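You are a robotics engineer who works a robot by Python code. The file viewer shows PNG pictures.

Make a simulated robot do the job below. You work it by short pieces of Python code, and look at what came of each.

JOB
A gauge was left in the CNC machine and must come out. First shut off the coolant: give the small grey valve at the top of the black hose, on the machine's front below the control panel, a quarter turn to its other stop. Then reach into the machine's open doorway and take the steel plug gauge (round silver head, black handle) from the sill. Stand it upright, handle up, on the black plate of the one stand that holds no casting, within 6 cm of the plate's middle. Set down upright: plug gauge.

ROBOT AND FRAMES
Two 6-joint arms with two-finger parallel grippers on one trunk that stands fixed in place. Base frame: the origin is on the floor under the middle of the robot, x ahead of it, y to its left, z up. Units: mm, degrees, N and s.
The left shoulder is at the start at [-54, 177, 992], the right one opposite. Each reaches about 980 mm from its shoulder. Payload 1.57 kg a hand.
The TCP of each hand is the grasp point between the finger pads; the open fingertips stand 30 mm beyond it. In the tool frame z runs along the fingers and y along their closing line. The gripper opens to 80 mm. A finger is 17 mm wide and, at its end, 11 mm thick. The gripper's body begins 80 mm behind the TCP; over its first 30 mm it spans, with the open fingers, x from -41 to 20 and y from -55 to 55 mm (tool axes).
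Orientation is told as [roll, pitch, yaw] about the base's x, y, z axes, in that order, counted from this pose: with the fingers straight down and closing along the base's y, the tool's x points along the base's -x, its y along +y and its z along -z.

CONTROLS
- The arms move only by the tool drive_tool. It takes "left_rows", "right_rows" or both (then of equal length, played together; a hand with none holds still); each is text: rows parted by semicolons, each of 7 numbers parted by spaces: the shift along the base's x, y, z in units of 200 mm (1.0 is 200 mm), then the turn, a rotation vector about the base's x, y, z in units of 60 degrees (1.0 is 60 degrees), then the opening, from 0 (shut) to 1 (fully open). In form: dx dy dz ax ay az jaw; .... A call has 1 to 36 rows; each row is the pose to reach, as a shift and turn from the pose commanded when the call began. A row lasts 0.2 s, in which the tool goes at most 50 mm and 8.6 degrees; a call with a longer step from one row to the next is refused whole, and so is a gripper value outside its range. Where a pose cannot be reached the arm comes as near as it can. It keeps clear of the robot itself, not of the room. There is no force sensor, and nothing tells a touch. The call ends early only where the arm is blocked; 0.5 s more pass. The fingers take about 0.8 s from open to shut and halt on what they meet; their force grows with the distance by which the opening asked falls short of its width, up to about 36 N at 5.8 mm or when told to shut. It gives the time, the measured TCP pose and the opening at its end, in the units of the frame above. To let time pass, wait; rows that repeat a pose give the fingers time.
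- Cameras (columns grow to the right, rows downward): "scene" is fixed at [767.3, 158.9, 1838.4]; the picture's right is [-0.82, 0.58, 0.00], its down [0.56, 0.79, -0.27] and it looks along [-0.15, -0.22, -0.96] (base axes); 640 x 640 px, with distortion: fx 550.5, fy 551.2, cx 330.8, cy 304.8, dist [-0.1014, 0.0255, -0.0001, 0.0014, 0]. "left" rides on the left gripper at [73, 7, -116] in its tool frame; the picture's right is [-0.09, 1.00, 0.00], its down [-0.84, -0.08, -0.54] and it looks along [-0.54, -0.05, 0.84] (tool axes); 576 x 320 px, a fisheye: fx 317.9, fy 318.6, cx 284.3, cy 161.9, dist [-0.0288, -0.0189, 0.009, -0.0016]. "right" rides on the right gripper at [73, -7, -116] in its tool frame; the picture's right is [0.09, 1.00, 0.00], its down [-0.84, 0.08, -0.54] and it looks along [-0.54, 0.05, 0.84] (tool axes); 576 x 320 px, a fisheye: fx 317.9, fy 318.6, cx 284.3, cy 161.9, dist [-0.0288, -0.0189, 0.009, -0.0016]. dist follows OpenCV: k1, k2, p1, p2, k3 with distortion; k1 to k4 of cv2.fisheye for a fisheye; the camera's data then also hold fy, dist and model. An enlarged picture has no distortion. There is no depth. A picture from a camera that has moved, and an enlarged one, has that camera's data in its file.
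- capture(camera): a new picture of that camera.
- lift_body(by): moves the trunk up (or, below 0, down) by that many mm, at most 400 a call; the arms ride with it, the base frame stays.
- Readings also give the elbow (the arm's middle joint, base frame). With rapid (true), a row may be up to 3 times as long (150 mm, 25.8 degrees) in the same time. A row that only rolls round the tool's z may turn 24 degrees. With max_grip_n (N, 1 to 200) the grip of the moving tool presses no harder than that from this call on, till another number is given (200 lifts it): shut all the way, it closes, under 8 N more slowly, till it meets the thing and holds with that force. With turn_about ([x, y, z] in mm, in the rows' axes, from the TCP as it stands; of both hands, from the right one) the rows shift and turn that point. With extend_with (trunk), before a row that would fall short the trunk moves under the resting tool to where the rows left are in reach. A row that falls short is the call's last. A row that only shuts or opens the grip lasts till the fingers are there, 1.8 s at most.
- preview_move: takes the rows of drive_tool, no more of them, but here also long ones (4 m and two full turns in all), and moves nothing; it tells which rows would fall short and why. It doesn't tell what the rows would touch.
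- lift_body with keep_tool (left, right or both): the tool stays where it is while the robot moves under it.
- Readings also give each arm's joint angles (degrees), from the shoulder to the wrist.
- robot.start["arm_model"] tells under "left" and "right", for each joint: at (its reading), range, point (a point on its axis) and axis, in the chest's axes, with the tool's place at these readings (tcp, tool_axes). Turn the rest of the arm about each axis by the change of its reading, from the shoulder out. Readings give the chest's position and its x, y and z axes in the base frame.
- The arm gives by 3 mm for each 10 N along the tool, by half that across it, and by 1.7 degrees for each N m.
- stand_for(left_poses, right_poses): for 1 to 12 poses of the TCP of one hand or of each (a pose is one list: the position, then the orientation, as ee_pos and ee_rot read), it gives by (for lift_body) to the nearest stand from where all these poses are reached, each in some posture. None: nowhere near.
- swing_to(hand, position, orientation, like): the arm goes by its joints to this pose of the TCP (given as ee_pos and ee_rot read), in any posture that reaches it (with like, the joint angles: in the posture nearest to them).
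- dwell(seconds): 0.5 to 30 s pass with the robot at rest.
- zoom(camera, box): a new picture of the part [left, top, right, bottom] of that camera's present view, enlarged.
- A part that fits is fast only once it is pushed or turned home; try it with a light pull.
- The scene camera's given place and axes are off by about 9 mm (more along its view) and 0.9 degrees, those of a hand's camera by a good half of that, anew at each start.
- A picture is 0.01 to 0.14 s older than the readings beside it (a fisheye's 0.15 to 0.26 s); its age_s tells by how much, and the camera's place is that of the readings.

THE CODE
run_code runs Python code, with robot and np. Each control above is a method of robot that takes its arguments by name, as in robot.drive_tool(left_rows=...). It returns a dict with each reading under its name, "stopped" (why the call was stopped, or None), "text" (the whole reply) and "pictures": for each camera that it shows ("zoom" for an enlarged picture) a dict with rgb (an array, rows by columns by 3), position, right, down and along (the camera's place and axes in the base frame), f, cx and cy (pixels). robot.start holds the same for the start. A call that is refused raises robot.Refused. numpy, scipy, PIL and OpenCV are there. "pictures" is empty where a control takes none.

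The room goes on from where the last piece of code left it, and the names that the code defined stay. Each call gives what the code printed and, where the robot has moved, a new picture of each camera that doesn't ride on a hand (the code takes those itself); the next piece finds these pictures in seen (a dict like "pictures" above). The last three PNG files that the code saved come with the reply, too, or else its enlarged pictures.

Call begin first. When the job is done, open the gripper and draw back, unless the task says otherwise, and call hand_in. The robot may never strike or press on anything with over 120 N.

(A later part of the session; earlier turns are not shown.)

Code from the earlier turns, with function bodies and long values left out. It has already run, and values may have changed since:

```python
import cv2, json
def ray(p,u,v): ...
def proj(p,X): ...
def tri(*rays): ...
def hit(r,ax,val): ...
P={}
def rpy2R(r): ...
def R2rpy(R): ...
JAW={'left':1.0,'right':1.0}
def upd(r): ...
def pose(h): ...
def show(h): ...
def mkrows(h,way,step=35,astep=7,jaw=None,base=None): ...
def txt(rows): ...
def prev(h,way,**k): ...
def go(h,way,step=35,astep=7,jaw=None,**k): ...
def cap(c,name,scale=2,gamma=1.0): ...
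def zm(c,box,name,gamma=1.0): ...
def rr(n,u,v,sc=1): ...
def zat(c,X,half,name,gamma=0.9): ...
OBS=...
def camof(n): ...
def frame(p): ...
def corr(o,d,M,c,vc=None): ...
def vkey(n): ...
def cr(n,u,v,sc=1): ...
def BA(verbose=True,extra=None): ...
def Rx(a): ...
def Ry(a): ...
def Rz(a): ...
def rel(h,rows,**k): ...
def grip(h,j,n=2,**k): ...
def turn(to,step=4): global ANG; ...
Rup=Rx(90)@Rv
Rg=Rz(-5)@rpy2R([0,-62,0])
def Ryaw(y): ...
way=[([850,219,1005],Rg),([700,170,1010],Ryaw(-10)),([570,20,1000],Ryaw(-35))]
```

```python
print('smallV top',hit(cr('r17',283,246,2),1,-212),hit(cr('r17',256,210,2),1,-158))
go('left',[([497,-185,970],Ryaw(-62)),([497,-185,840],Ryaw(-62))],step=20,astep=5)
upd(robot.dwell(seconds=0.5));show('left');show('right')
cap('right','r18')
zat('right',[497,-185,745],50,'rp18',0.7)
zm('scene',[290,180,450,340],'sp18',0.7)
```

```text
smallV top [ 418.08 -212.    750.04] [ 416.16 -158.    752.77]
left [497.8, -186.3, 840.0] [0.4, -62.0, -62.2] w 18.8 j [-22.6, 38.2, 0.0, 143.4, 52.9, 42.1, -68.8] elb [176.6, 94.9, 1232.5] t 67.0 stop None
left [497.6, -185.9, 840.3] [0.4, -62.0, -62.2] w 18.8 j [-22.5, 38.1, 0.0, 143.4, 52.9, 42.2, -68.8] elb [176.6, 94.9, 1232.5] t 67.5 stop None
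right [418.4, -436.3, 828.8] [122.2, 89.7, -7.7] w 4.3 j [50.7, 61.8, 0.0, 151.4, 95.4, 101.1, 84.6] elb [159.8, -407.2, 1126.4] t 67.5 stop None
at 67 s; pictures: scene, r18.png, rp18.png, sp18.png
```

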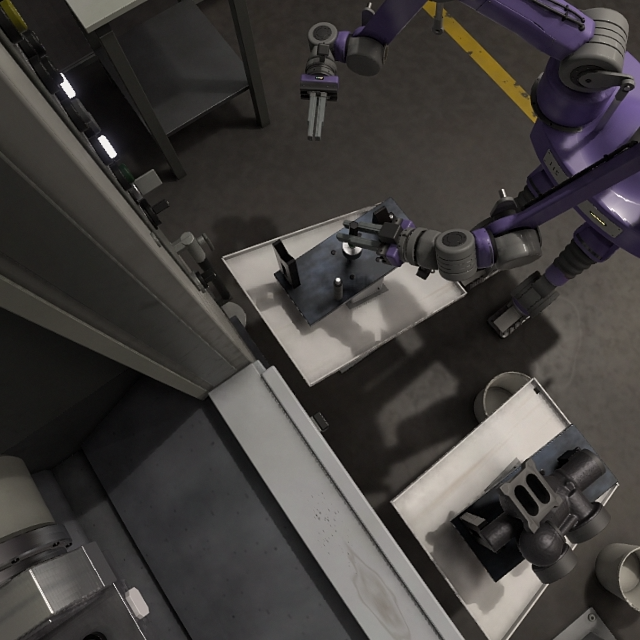

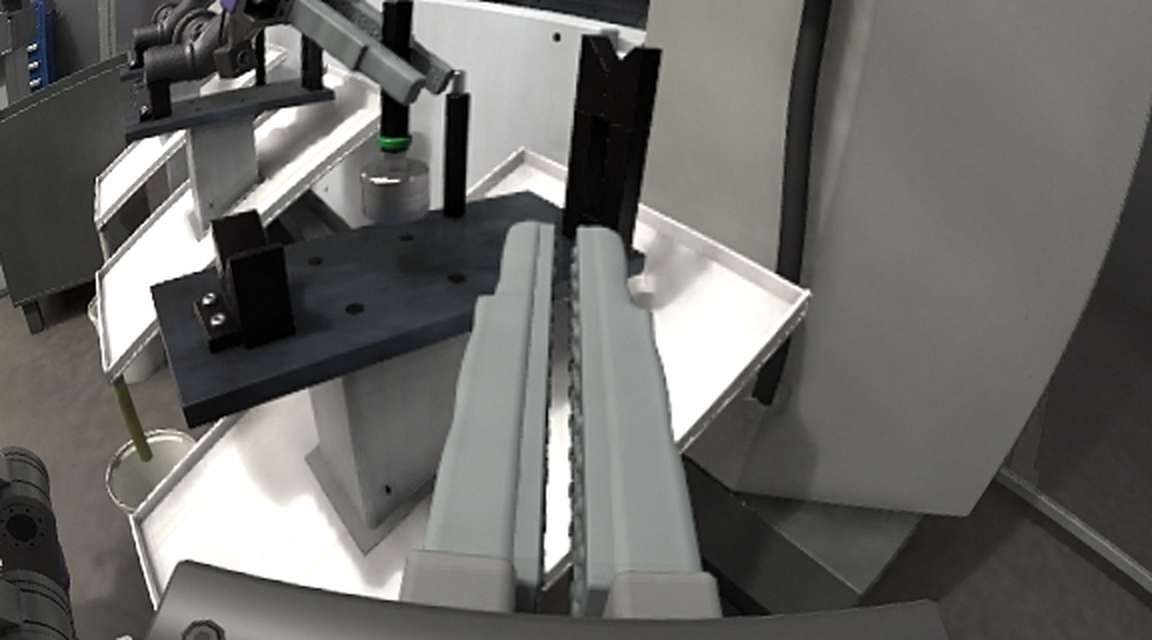

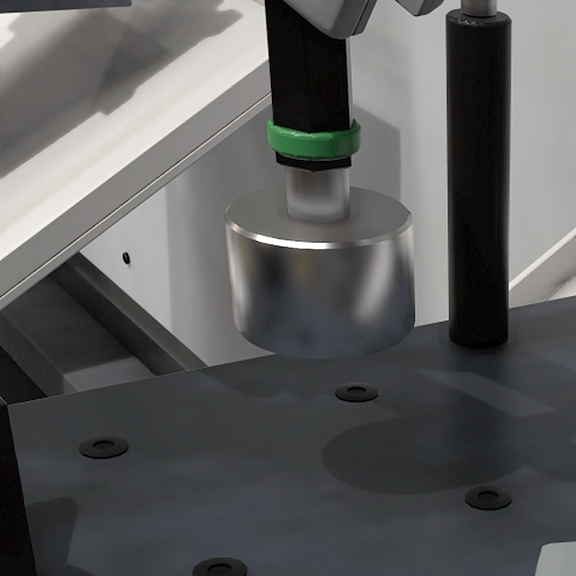

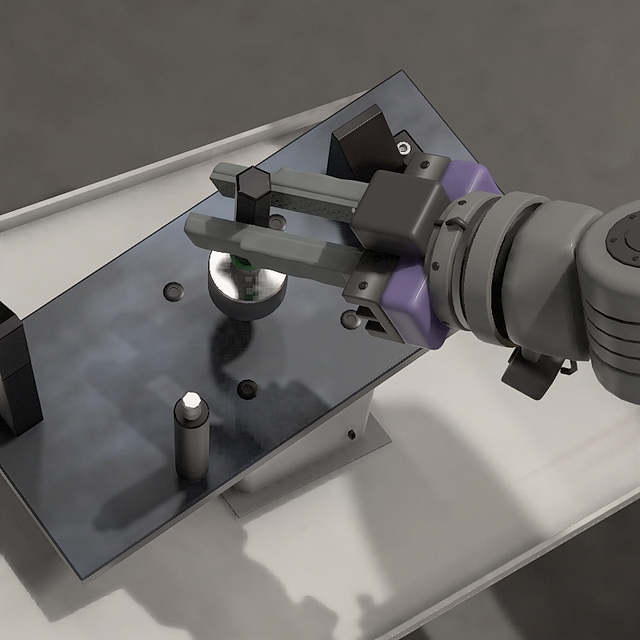

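```python
OBS['h2'].append(('rp18',104,447));OBS['h4'].append(('rp18',356,392));OBS['h3'].append(('rp18',488,497));OBS['h1'].append(('rp18',219,570))
OBS['pc3'].append(('r18',151,287,2));OBS['pc1'].append(('r18',529,191,2));OBS['pin'].append(('r17',459,72,2))
OBS['pc4']=[('sp0',449,89),('r18',184,407,2)]
OBS['held_head']=[('rp18',319,219),('sp18',247,274)]
BA(False)
XP={k:tri(*[cr(*x) for x in OBS[k]]) for k in ['h1','h2','h3','h4','pc1','pc2','pc3','pc4','held_head']}
for k,v in XP.items(): print(k,*v)
H=XP['held_head'][0]
o,d=cr('rp18',319,219); dist=np.linalg.norm(H-o)
w=np.linalg.norm(cr('rp18',224,222)[1]-cr('rp18',413,220)[1])*dist; print('dia',w)
def athor(r,D):
    o,d=r; return o+d*D/np.linalg.norm(d[:2])
D=np.linalg.norm((H-o)[:2])
print('bottom front',athor(cr('rp18',326,359),D-w/2+1),'top front',athor(cr('rp18',319,247),D-w/2+0.5))
print('ring',athor(cr('rp18',314,132),D))
```

```text
h1 [ 454.25 -221.85  703.42] [1.3, 0.1, 0.7, 0.7, 0.1]
h2 [ 454.29 -151.26  703.42] [0.8, 0.6, 0.4, 0.5]
h3 [ 524.51 -221.67  703.23] [0.6, 0.1, 0.5, 0.3, 0.1]
h4 [ 524.33 -151.37  703.31] [0.7, 0.3, 0.6, 0.6, 0.2]
pc1 [ 658.16 -116.57  702.2 ] [0.6, 0.6, 1.2, 0.3]
pc2 [ 658.68 -255.62  703.31] [0.7, 0.7]
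pc3 [ 339.6  -115.2   701.08] [0.3, 0.4, 0.2]
pc4 [ 339.87 -256.96  701.79] [0.3, 0.3]
held_head [ 500.63 -185.82  767.35] [0.6, 0.6]
dia 43.09350388440983
bottom front [ 491.24 -204.11  740.73] top front [ 490.88 -204.5   768.24]
ring [ 500.09 -185.57  787.92]
at 67 s; pictures: none, as the robot has not moved
```

```python
rel('left',[[0,0,-z/200,0,0,0,0] for z in(8,16,23,28,31)])
upd(robot.dwell(seconds=0.5));show('left')
zm('right',[160,80,240,160],'rp19',0.6)
zm('scene',[310,210,400,300],'sp19',0.7)
```

```text
left [497.9, -187.7, 807.6] [0.4, -62.0, -62.2] w 18.8 j [-22.4, 43.0, 0.0, 147.3, 52.9, 42.3, -68.9] elb [194.8, 84.9, 1212.6] t 68.9 stop None
left [498.0, -187.6, 807.6] [0.4, -62.0, -62.2] w 18.8 j [-22.4, 42.9, 0.0, 147.3, 52.9, 42.3, -68.9] elb [194.0, 86.9, 1213.2] t 69.4 stop None
at 69 s; pictures: scene, rp19.png, sp19.png
```

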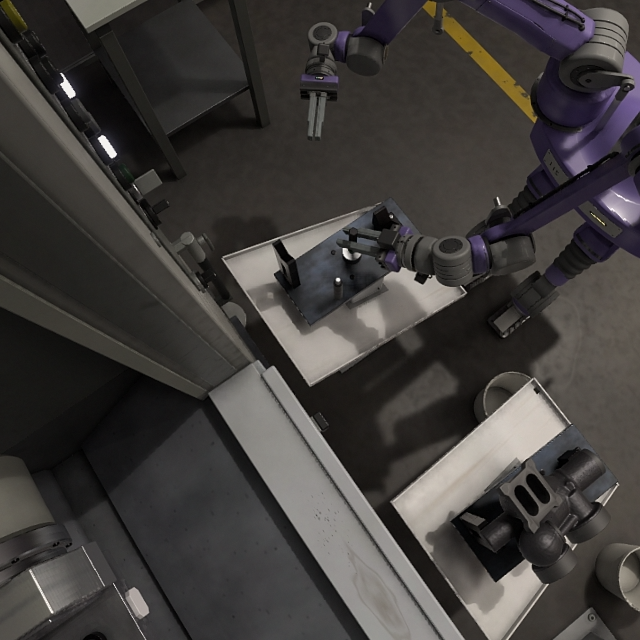

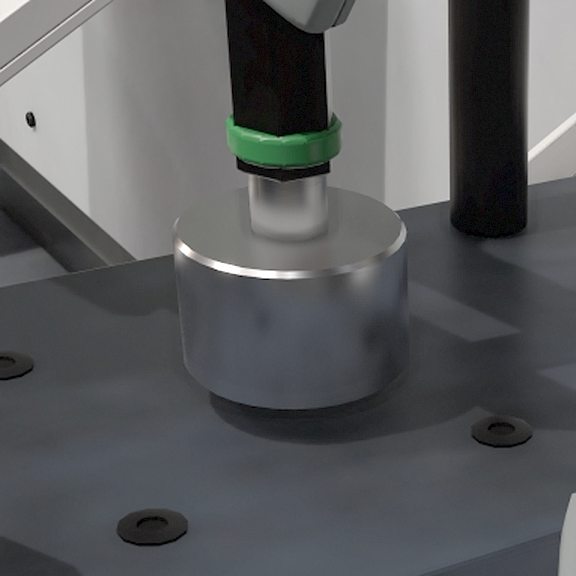

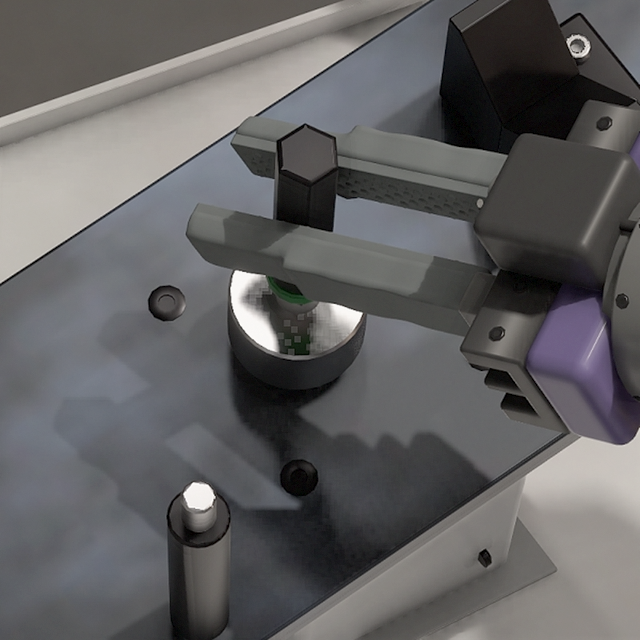

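```python
print('bottom front',athor(cr('rp19',298,410),D-w/2+1))
def track(a,b,box):
    A=cv2.cvtColor(P[a]['rgb'],cv2.COLOR_RGB2GRAY).astype(np.float32);B=cv2.cvtColor(P[b]['rgb'],cv2.COLOR_RGB2GRAY).astype(np.float32)
    x0,y0,x1,y1=box; m=cv2.matchTemplate(B,A[y0:y1,x0:x1],cv2.TM_CCOEFF_NORMED); _,s,_,l=cv2.minMaxLoc(m); return l[0]-x0,l[1]-y0,round(s,2)
for i,dz in enumerate((3,3)):
    rel('left',[[0,0,-dz/400,0,0,0,0],[0,0,-dz/200,0,0,0,0]])
    zm('right',[160,80,240,160],'rp2%d'%i,0.6)
    print('ring',track('rp19','rp2%d'%i,(232,115,338,180)),'rim',track('rp19','rp2%d'%i,(200,245,390,290)),'screw',track('rp19','rp2%d'%i,(460,410,540,455)))
```

```text
bottom front [ 491.08 -204.04  708.04]
left [497.6, -187.3, 804.9] [0.4, -62.0, -62.2] w 18.8 j [-22.4, 43.3, 0.0, 147.7, 53.0, 42.3, -68.9] elb [197.1, 88.7, 1208.3] t 70.1 stop None
ring (-3, 9, 1.0) rim (-3, 9, 1.0) screw (0, 0, 0.98)
left [497.1, -186.3, 800.8] [0.4, -62.0, -62.2] w 18.8 j [-22.4, 43.8, 0.0, 148.1, 53.0, 42.3, -68.9] elb [201.3, 85.9, 1205.8] t 70.7 stop None
ring (3, 25, 0.98) rim (2, 24, 0.99) screw (0, 0, 0.97)
at 71 s; pictures: scene, rp20.png, rp21.png
```

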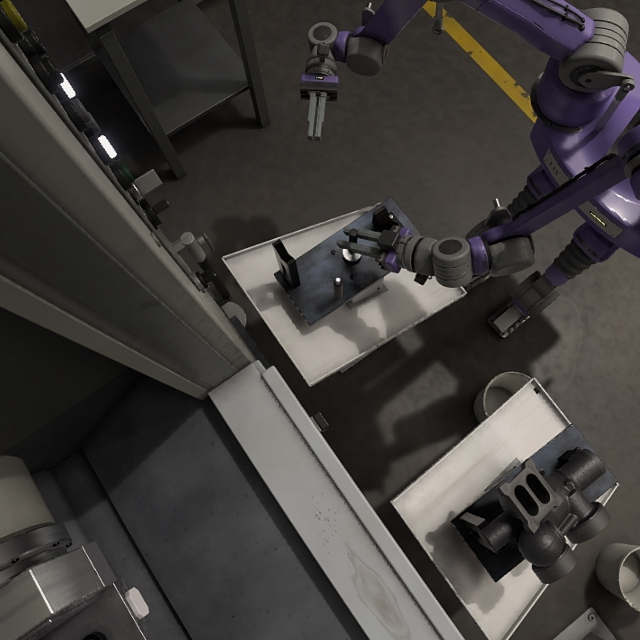

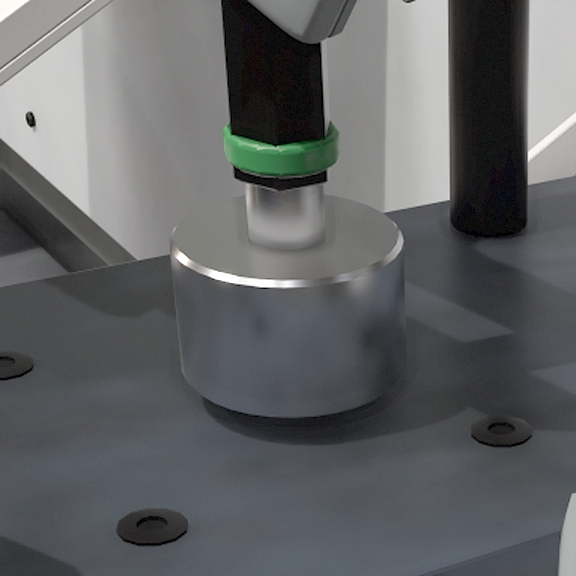

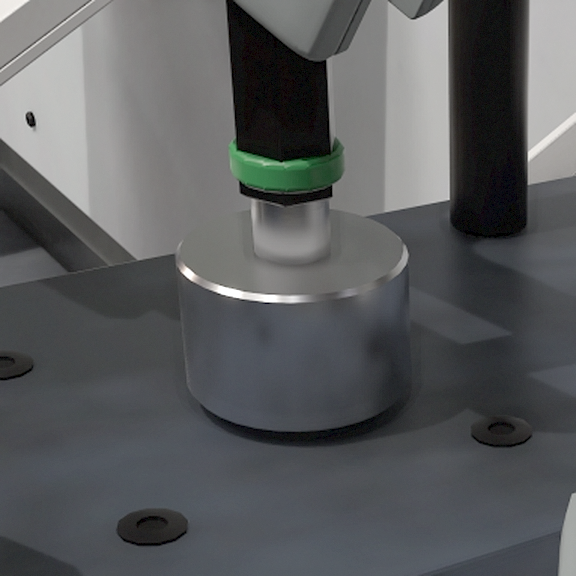

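```python
rel('left',[[0,0,-1/200,0,0,0,0],[0,0,-2/200,0,0,0,0]])
zm('right',[160,80,240,160],'rp22',0.6)
print('ring',track('rp21','rp22',(235,140,341,205)),'rim',track('rp21','rp22',(200,270,390,314)),'finger',track('rp21','rp22',(290,5,365,62)))
```

```text
left [498.0, -187.8, 801.0] [0.4, -62.0, -62.2] w 18.8 j [-22.4, 44.1, 0.0, 148.2, 53.0, 42.3, -68.9] elb [198.3, 86.4, 1203.0] t 71.4 stop None
ring (-2, 10, 0.99) rim (-4, 9, 0.99) finger (-3, 11, 0.99)
at 71 s; pictures: scene, rp22.png
```

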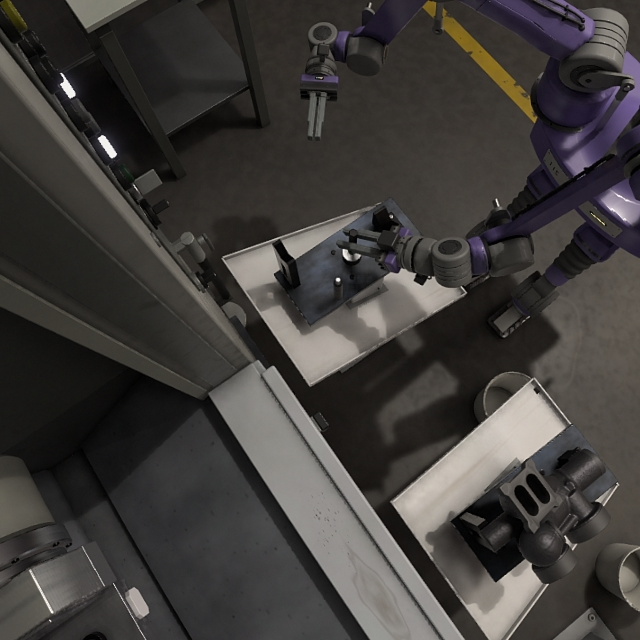

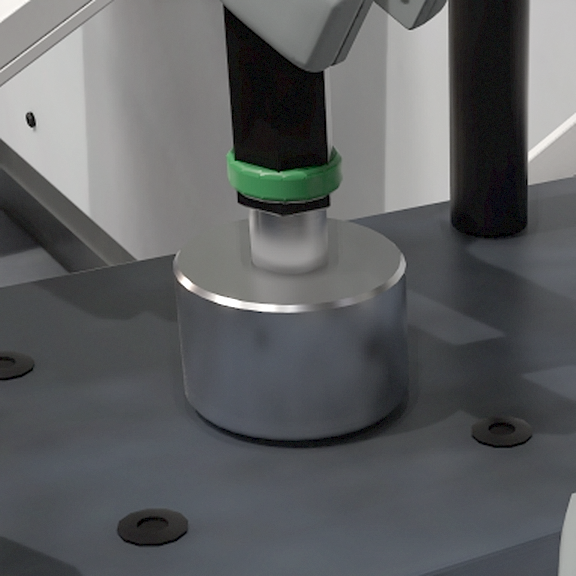

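```python
rel('left',[[0,0,-0.75/200,0,0,0,0],[0,0,-1.5/200,0,0,0,0]])
zm('right',[160,80,240,160],'rp23',0.6)
print('ring',track('rp22','rp23',(233,150,339,215)),'rim',track('rp22','rp23',(200,280,390,324)),'finger',track('rp22','rp23',(290,15,365,72)))
```

```text
left [496.9, -188.3, 799.5] [0.3, -62.0, -62.0] w 18.8 j [-22.4, 44.2, 0.0, 148.4, 53.1, 42.2, -68.9] elb [201.1, 83.8, 1202.9] t 72.2 stop None
ring (2, 9, 0.99) rim (3, 9, 0.99) finger (1, 10, 0.99)
at 72 s; pictures: scene, rp23.png
```

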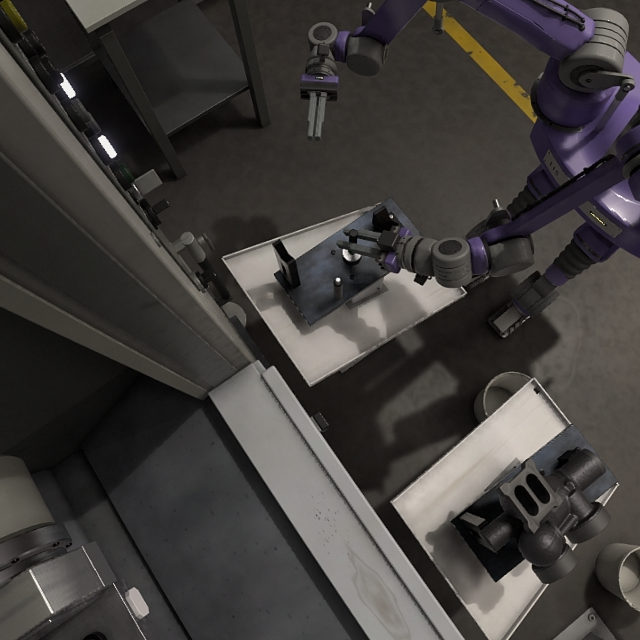

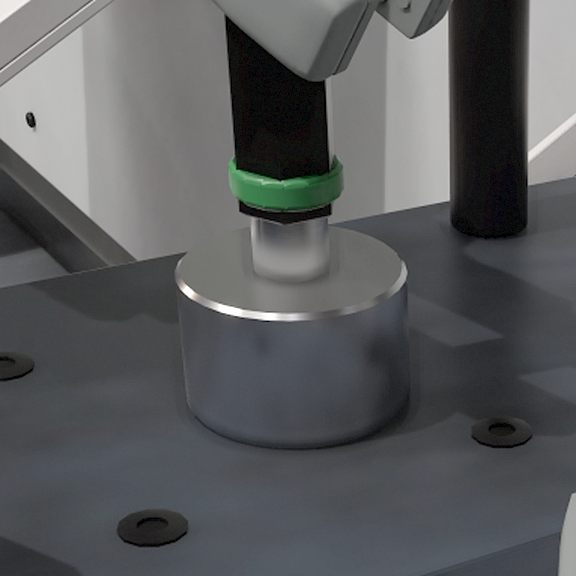

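```python
rel('left',[[0,0,-0.75/200,0,0,0,0],[0,0,-1.5/200,0,0,0,0]])
zm('right',[160,80,240,160],'rp24',0.6)
print('ring',track('rp23','rp24',(235,159,341,224)),'rim',track('rp23','rp24',(200,289,390,333)),'finger',track('rp23','rp24',(290,25,365,82)))
```

```text
left [497.0, -188.3, 799.5] [0.2, -62.0, -62.1] w 18.8 j [-22.4, 44.3, 0.0, 148.4, 53.1, 42.3, -68.9] elb [198.1, 88.1, 1206.3] t 72.7 stop None
ring (0, 0, 0.98) rim (1, 0, 0.99) finger (0, -1, 0.99)
at 73 s; pictures: scene, rp24.png
```

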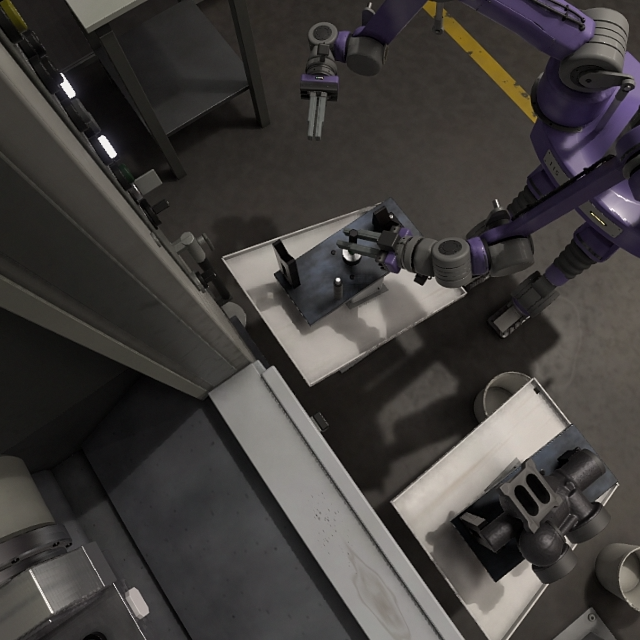

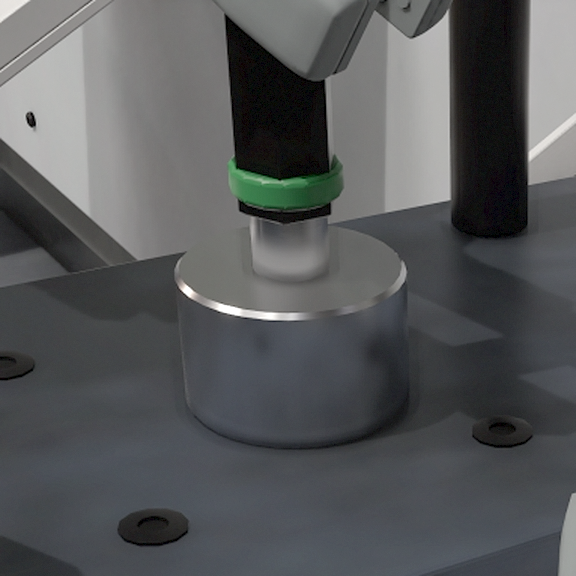

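```python
rel('left',[[0,0,0,0,0,0,j] for j in(0.15,0.2,0.24,0.28,0.33,0.4,0.5,0.6,0.7,0.7)]);JAW['left']=0.7
zm('right',[150,40,270,160],'rp25',0.6)
zm('scene',[310,210,400,300],'sp25',0.7)
```

```text
left [498.4, -187.1, 797.6] [-0.2, -62.1, -61.8] w 55.8 j [-22.3, 44.6, 0.0, 148.6, 53.2, 42.4, -68.9] elb [200.9, 87.0, 1203.2] t 76.3 stop None
at 76 s; pictures: scene, rp25.png, sp25.png
```

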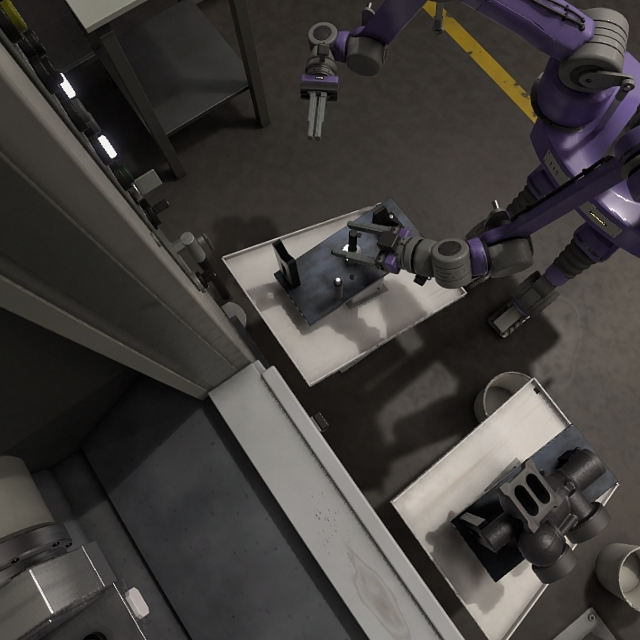

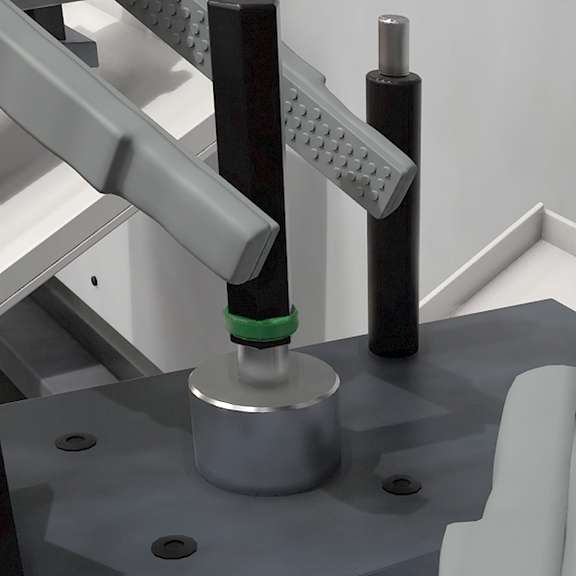

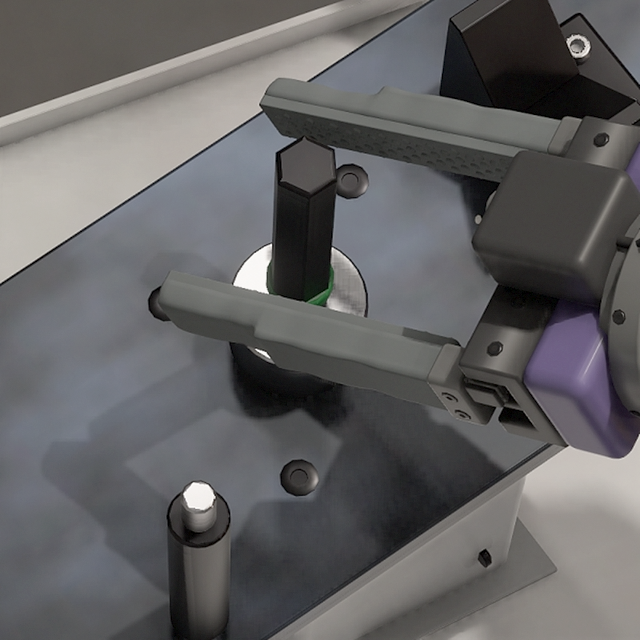

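```python
p,R=pose('left')
way=[(p-70*R[:,2]+[0,0,15],None),([460,-90,960],None),([470,40,1080],Rz(-25)@rpy2R([0,-45,0]))]
prev('left',way)
go('left',way,step=20,astep=6)
grip('left',1.0,2)
zm('right',[140,30,280,170],'rp26',0.6)
go('right',[([420,-440,1000],Rz(50)@Rup)],jaw=1.0,max_grip_n=200)
upd(robot.dwell(seconds=2));show('left');show('right')
zm('scene',[250,170,450,370],'sp27',0.7)
zm('scene',[150,205,260,315],'zv27',0.6)
B=hit(cr('rp25',264,381),2,729.5)
C=np.mean([XP[k][0] for k in('pc1','pc2','pc3','pc4')],0);print('gauge',B,'plate middle',C,'off',np.linalg.norm((B-C)[:2]))
```

```text
every row is in reach
left [469.3, 44.1, 1078.6] [0.1, -45.1, -25.0] w 55.8 j [-11.2, -10.7, 0.0, 97.8, 13.8, 38.8, -21.9] elb [-69.2, 191.3, 1334.3] t 80.9 stop None
left [469.3, 44.0, 1078.6] [0.1, -45.1, -25.0] w 79.8 j [-11.2, -10.7, 0.0, 97.9, 13.8, 38.8, -21.9] elb [-69.2, 191.3, 1334.3] t 81.6 stop None
right [421.1, -443.0, 1003.9] [37.7, 89.6, -92.7] w 80.3 j [52.8, 37.5, 0.0, 132.1, 95.2, 102.8, 84.7] elb [111.7, -344.8, 1242.6] t 83.2 stop None
left [469.4, 44.0, 1078.6] [0.1, -45.1, -25.0] w 79.8 j [-11.2, -10.7, 0.0, 97.9, 13.8, 38.8, -21.9] elb [-69.2, 191.3, 1334.3] t 85.2 stop None
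right [421.0, -442.7, 1003.8] [53.2, 89.8, -77.1] w 80.3 j [52.8, 37.6, 0.0, 132.2, 95.2, 102.7, 84.7] elb [111.7, -344.8, 1242.6] t 85.2 stop None
gauge [ 498.37 -189.27  729.5 ] plate middle [ 499.08 -186.09  702.09] off 3.259601077407136
at 85 s; pictures: scene, rp26.png, sp27.png, zv27.png
```

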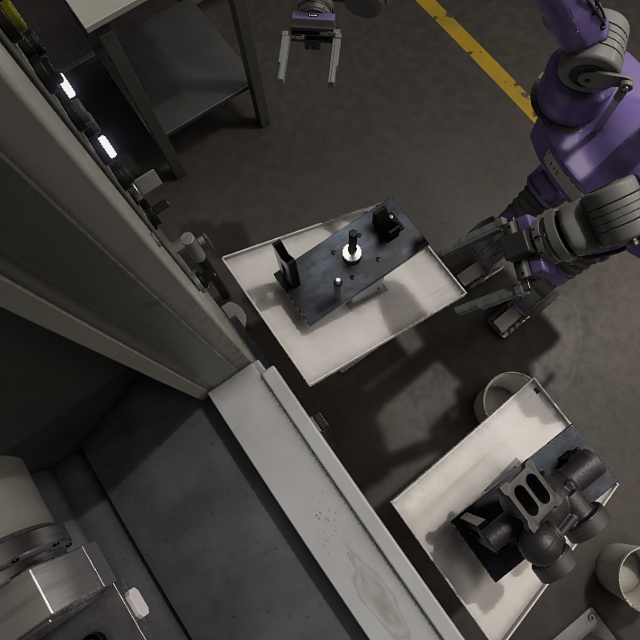

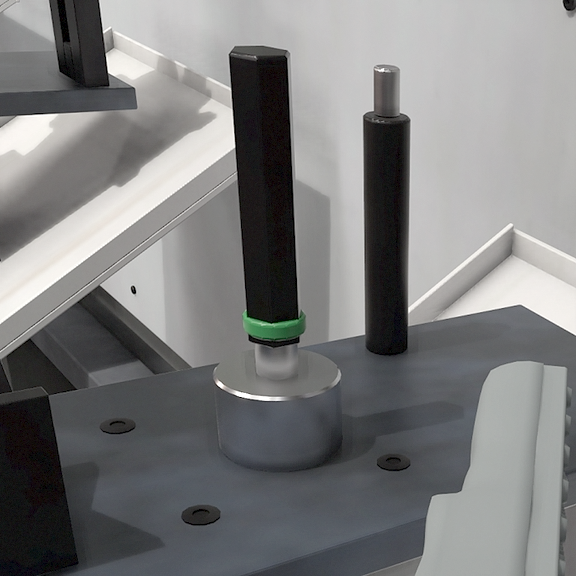

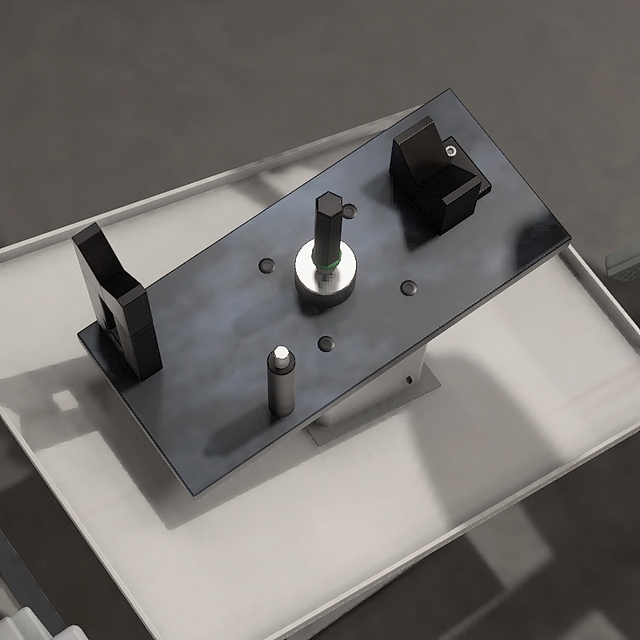

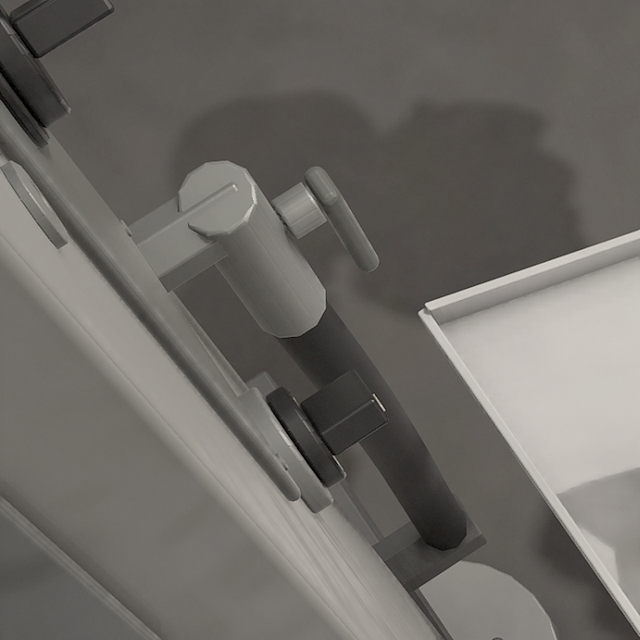

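Request:
hand_in()

```text
Handed in.
```

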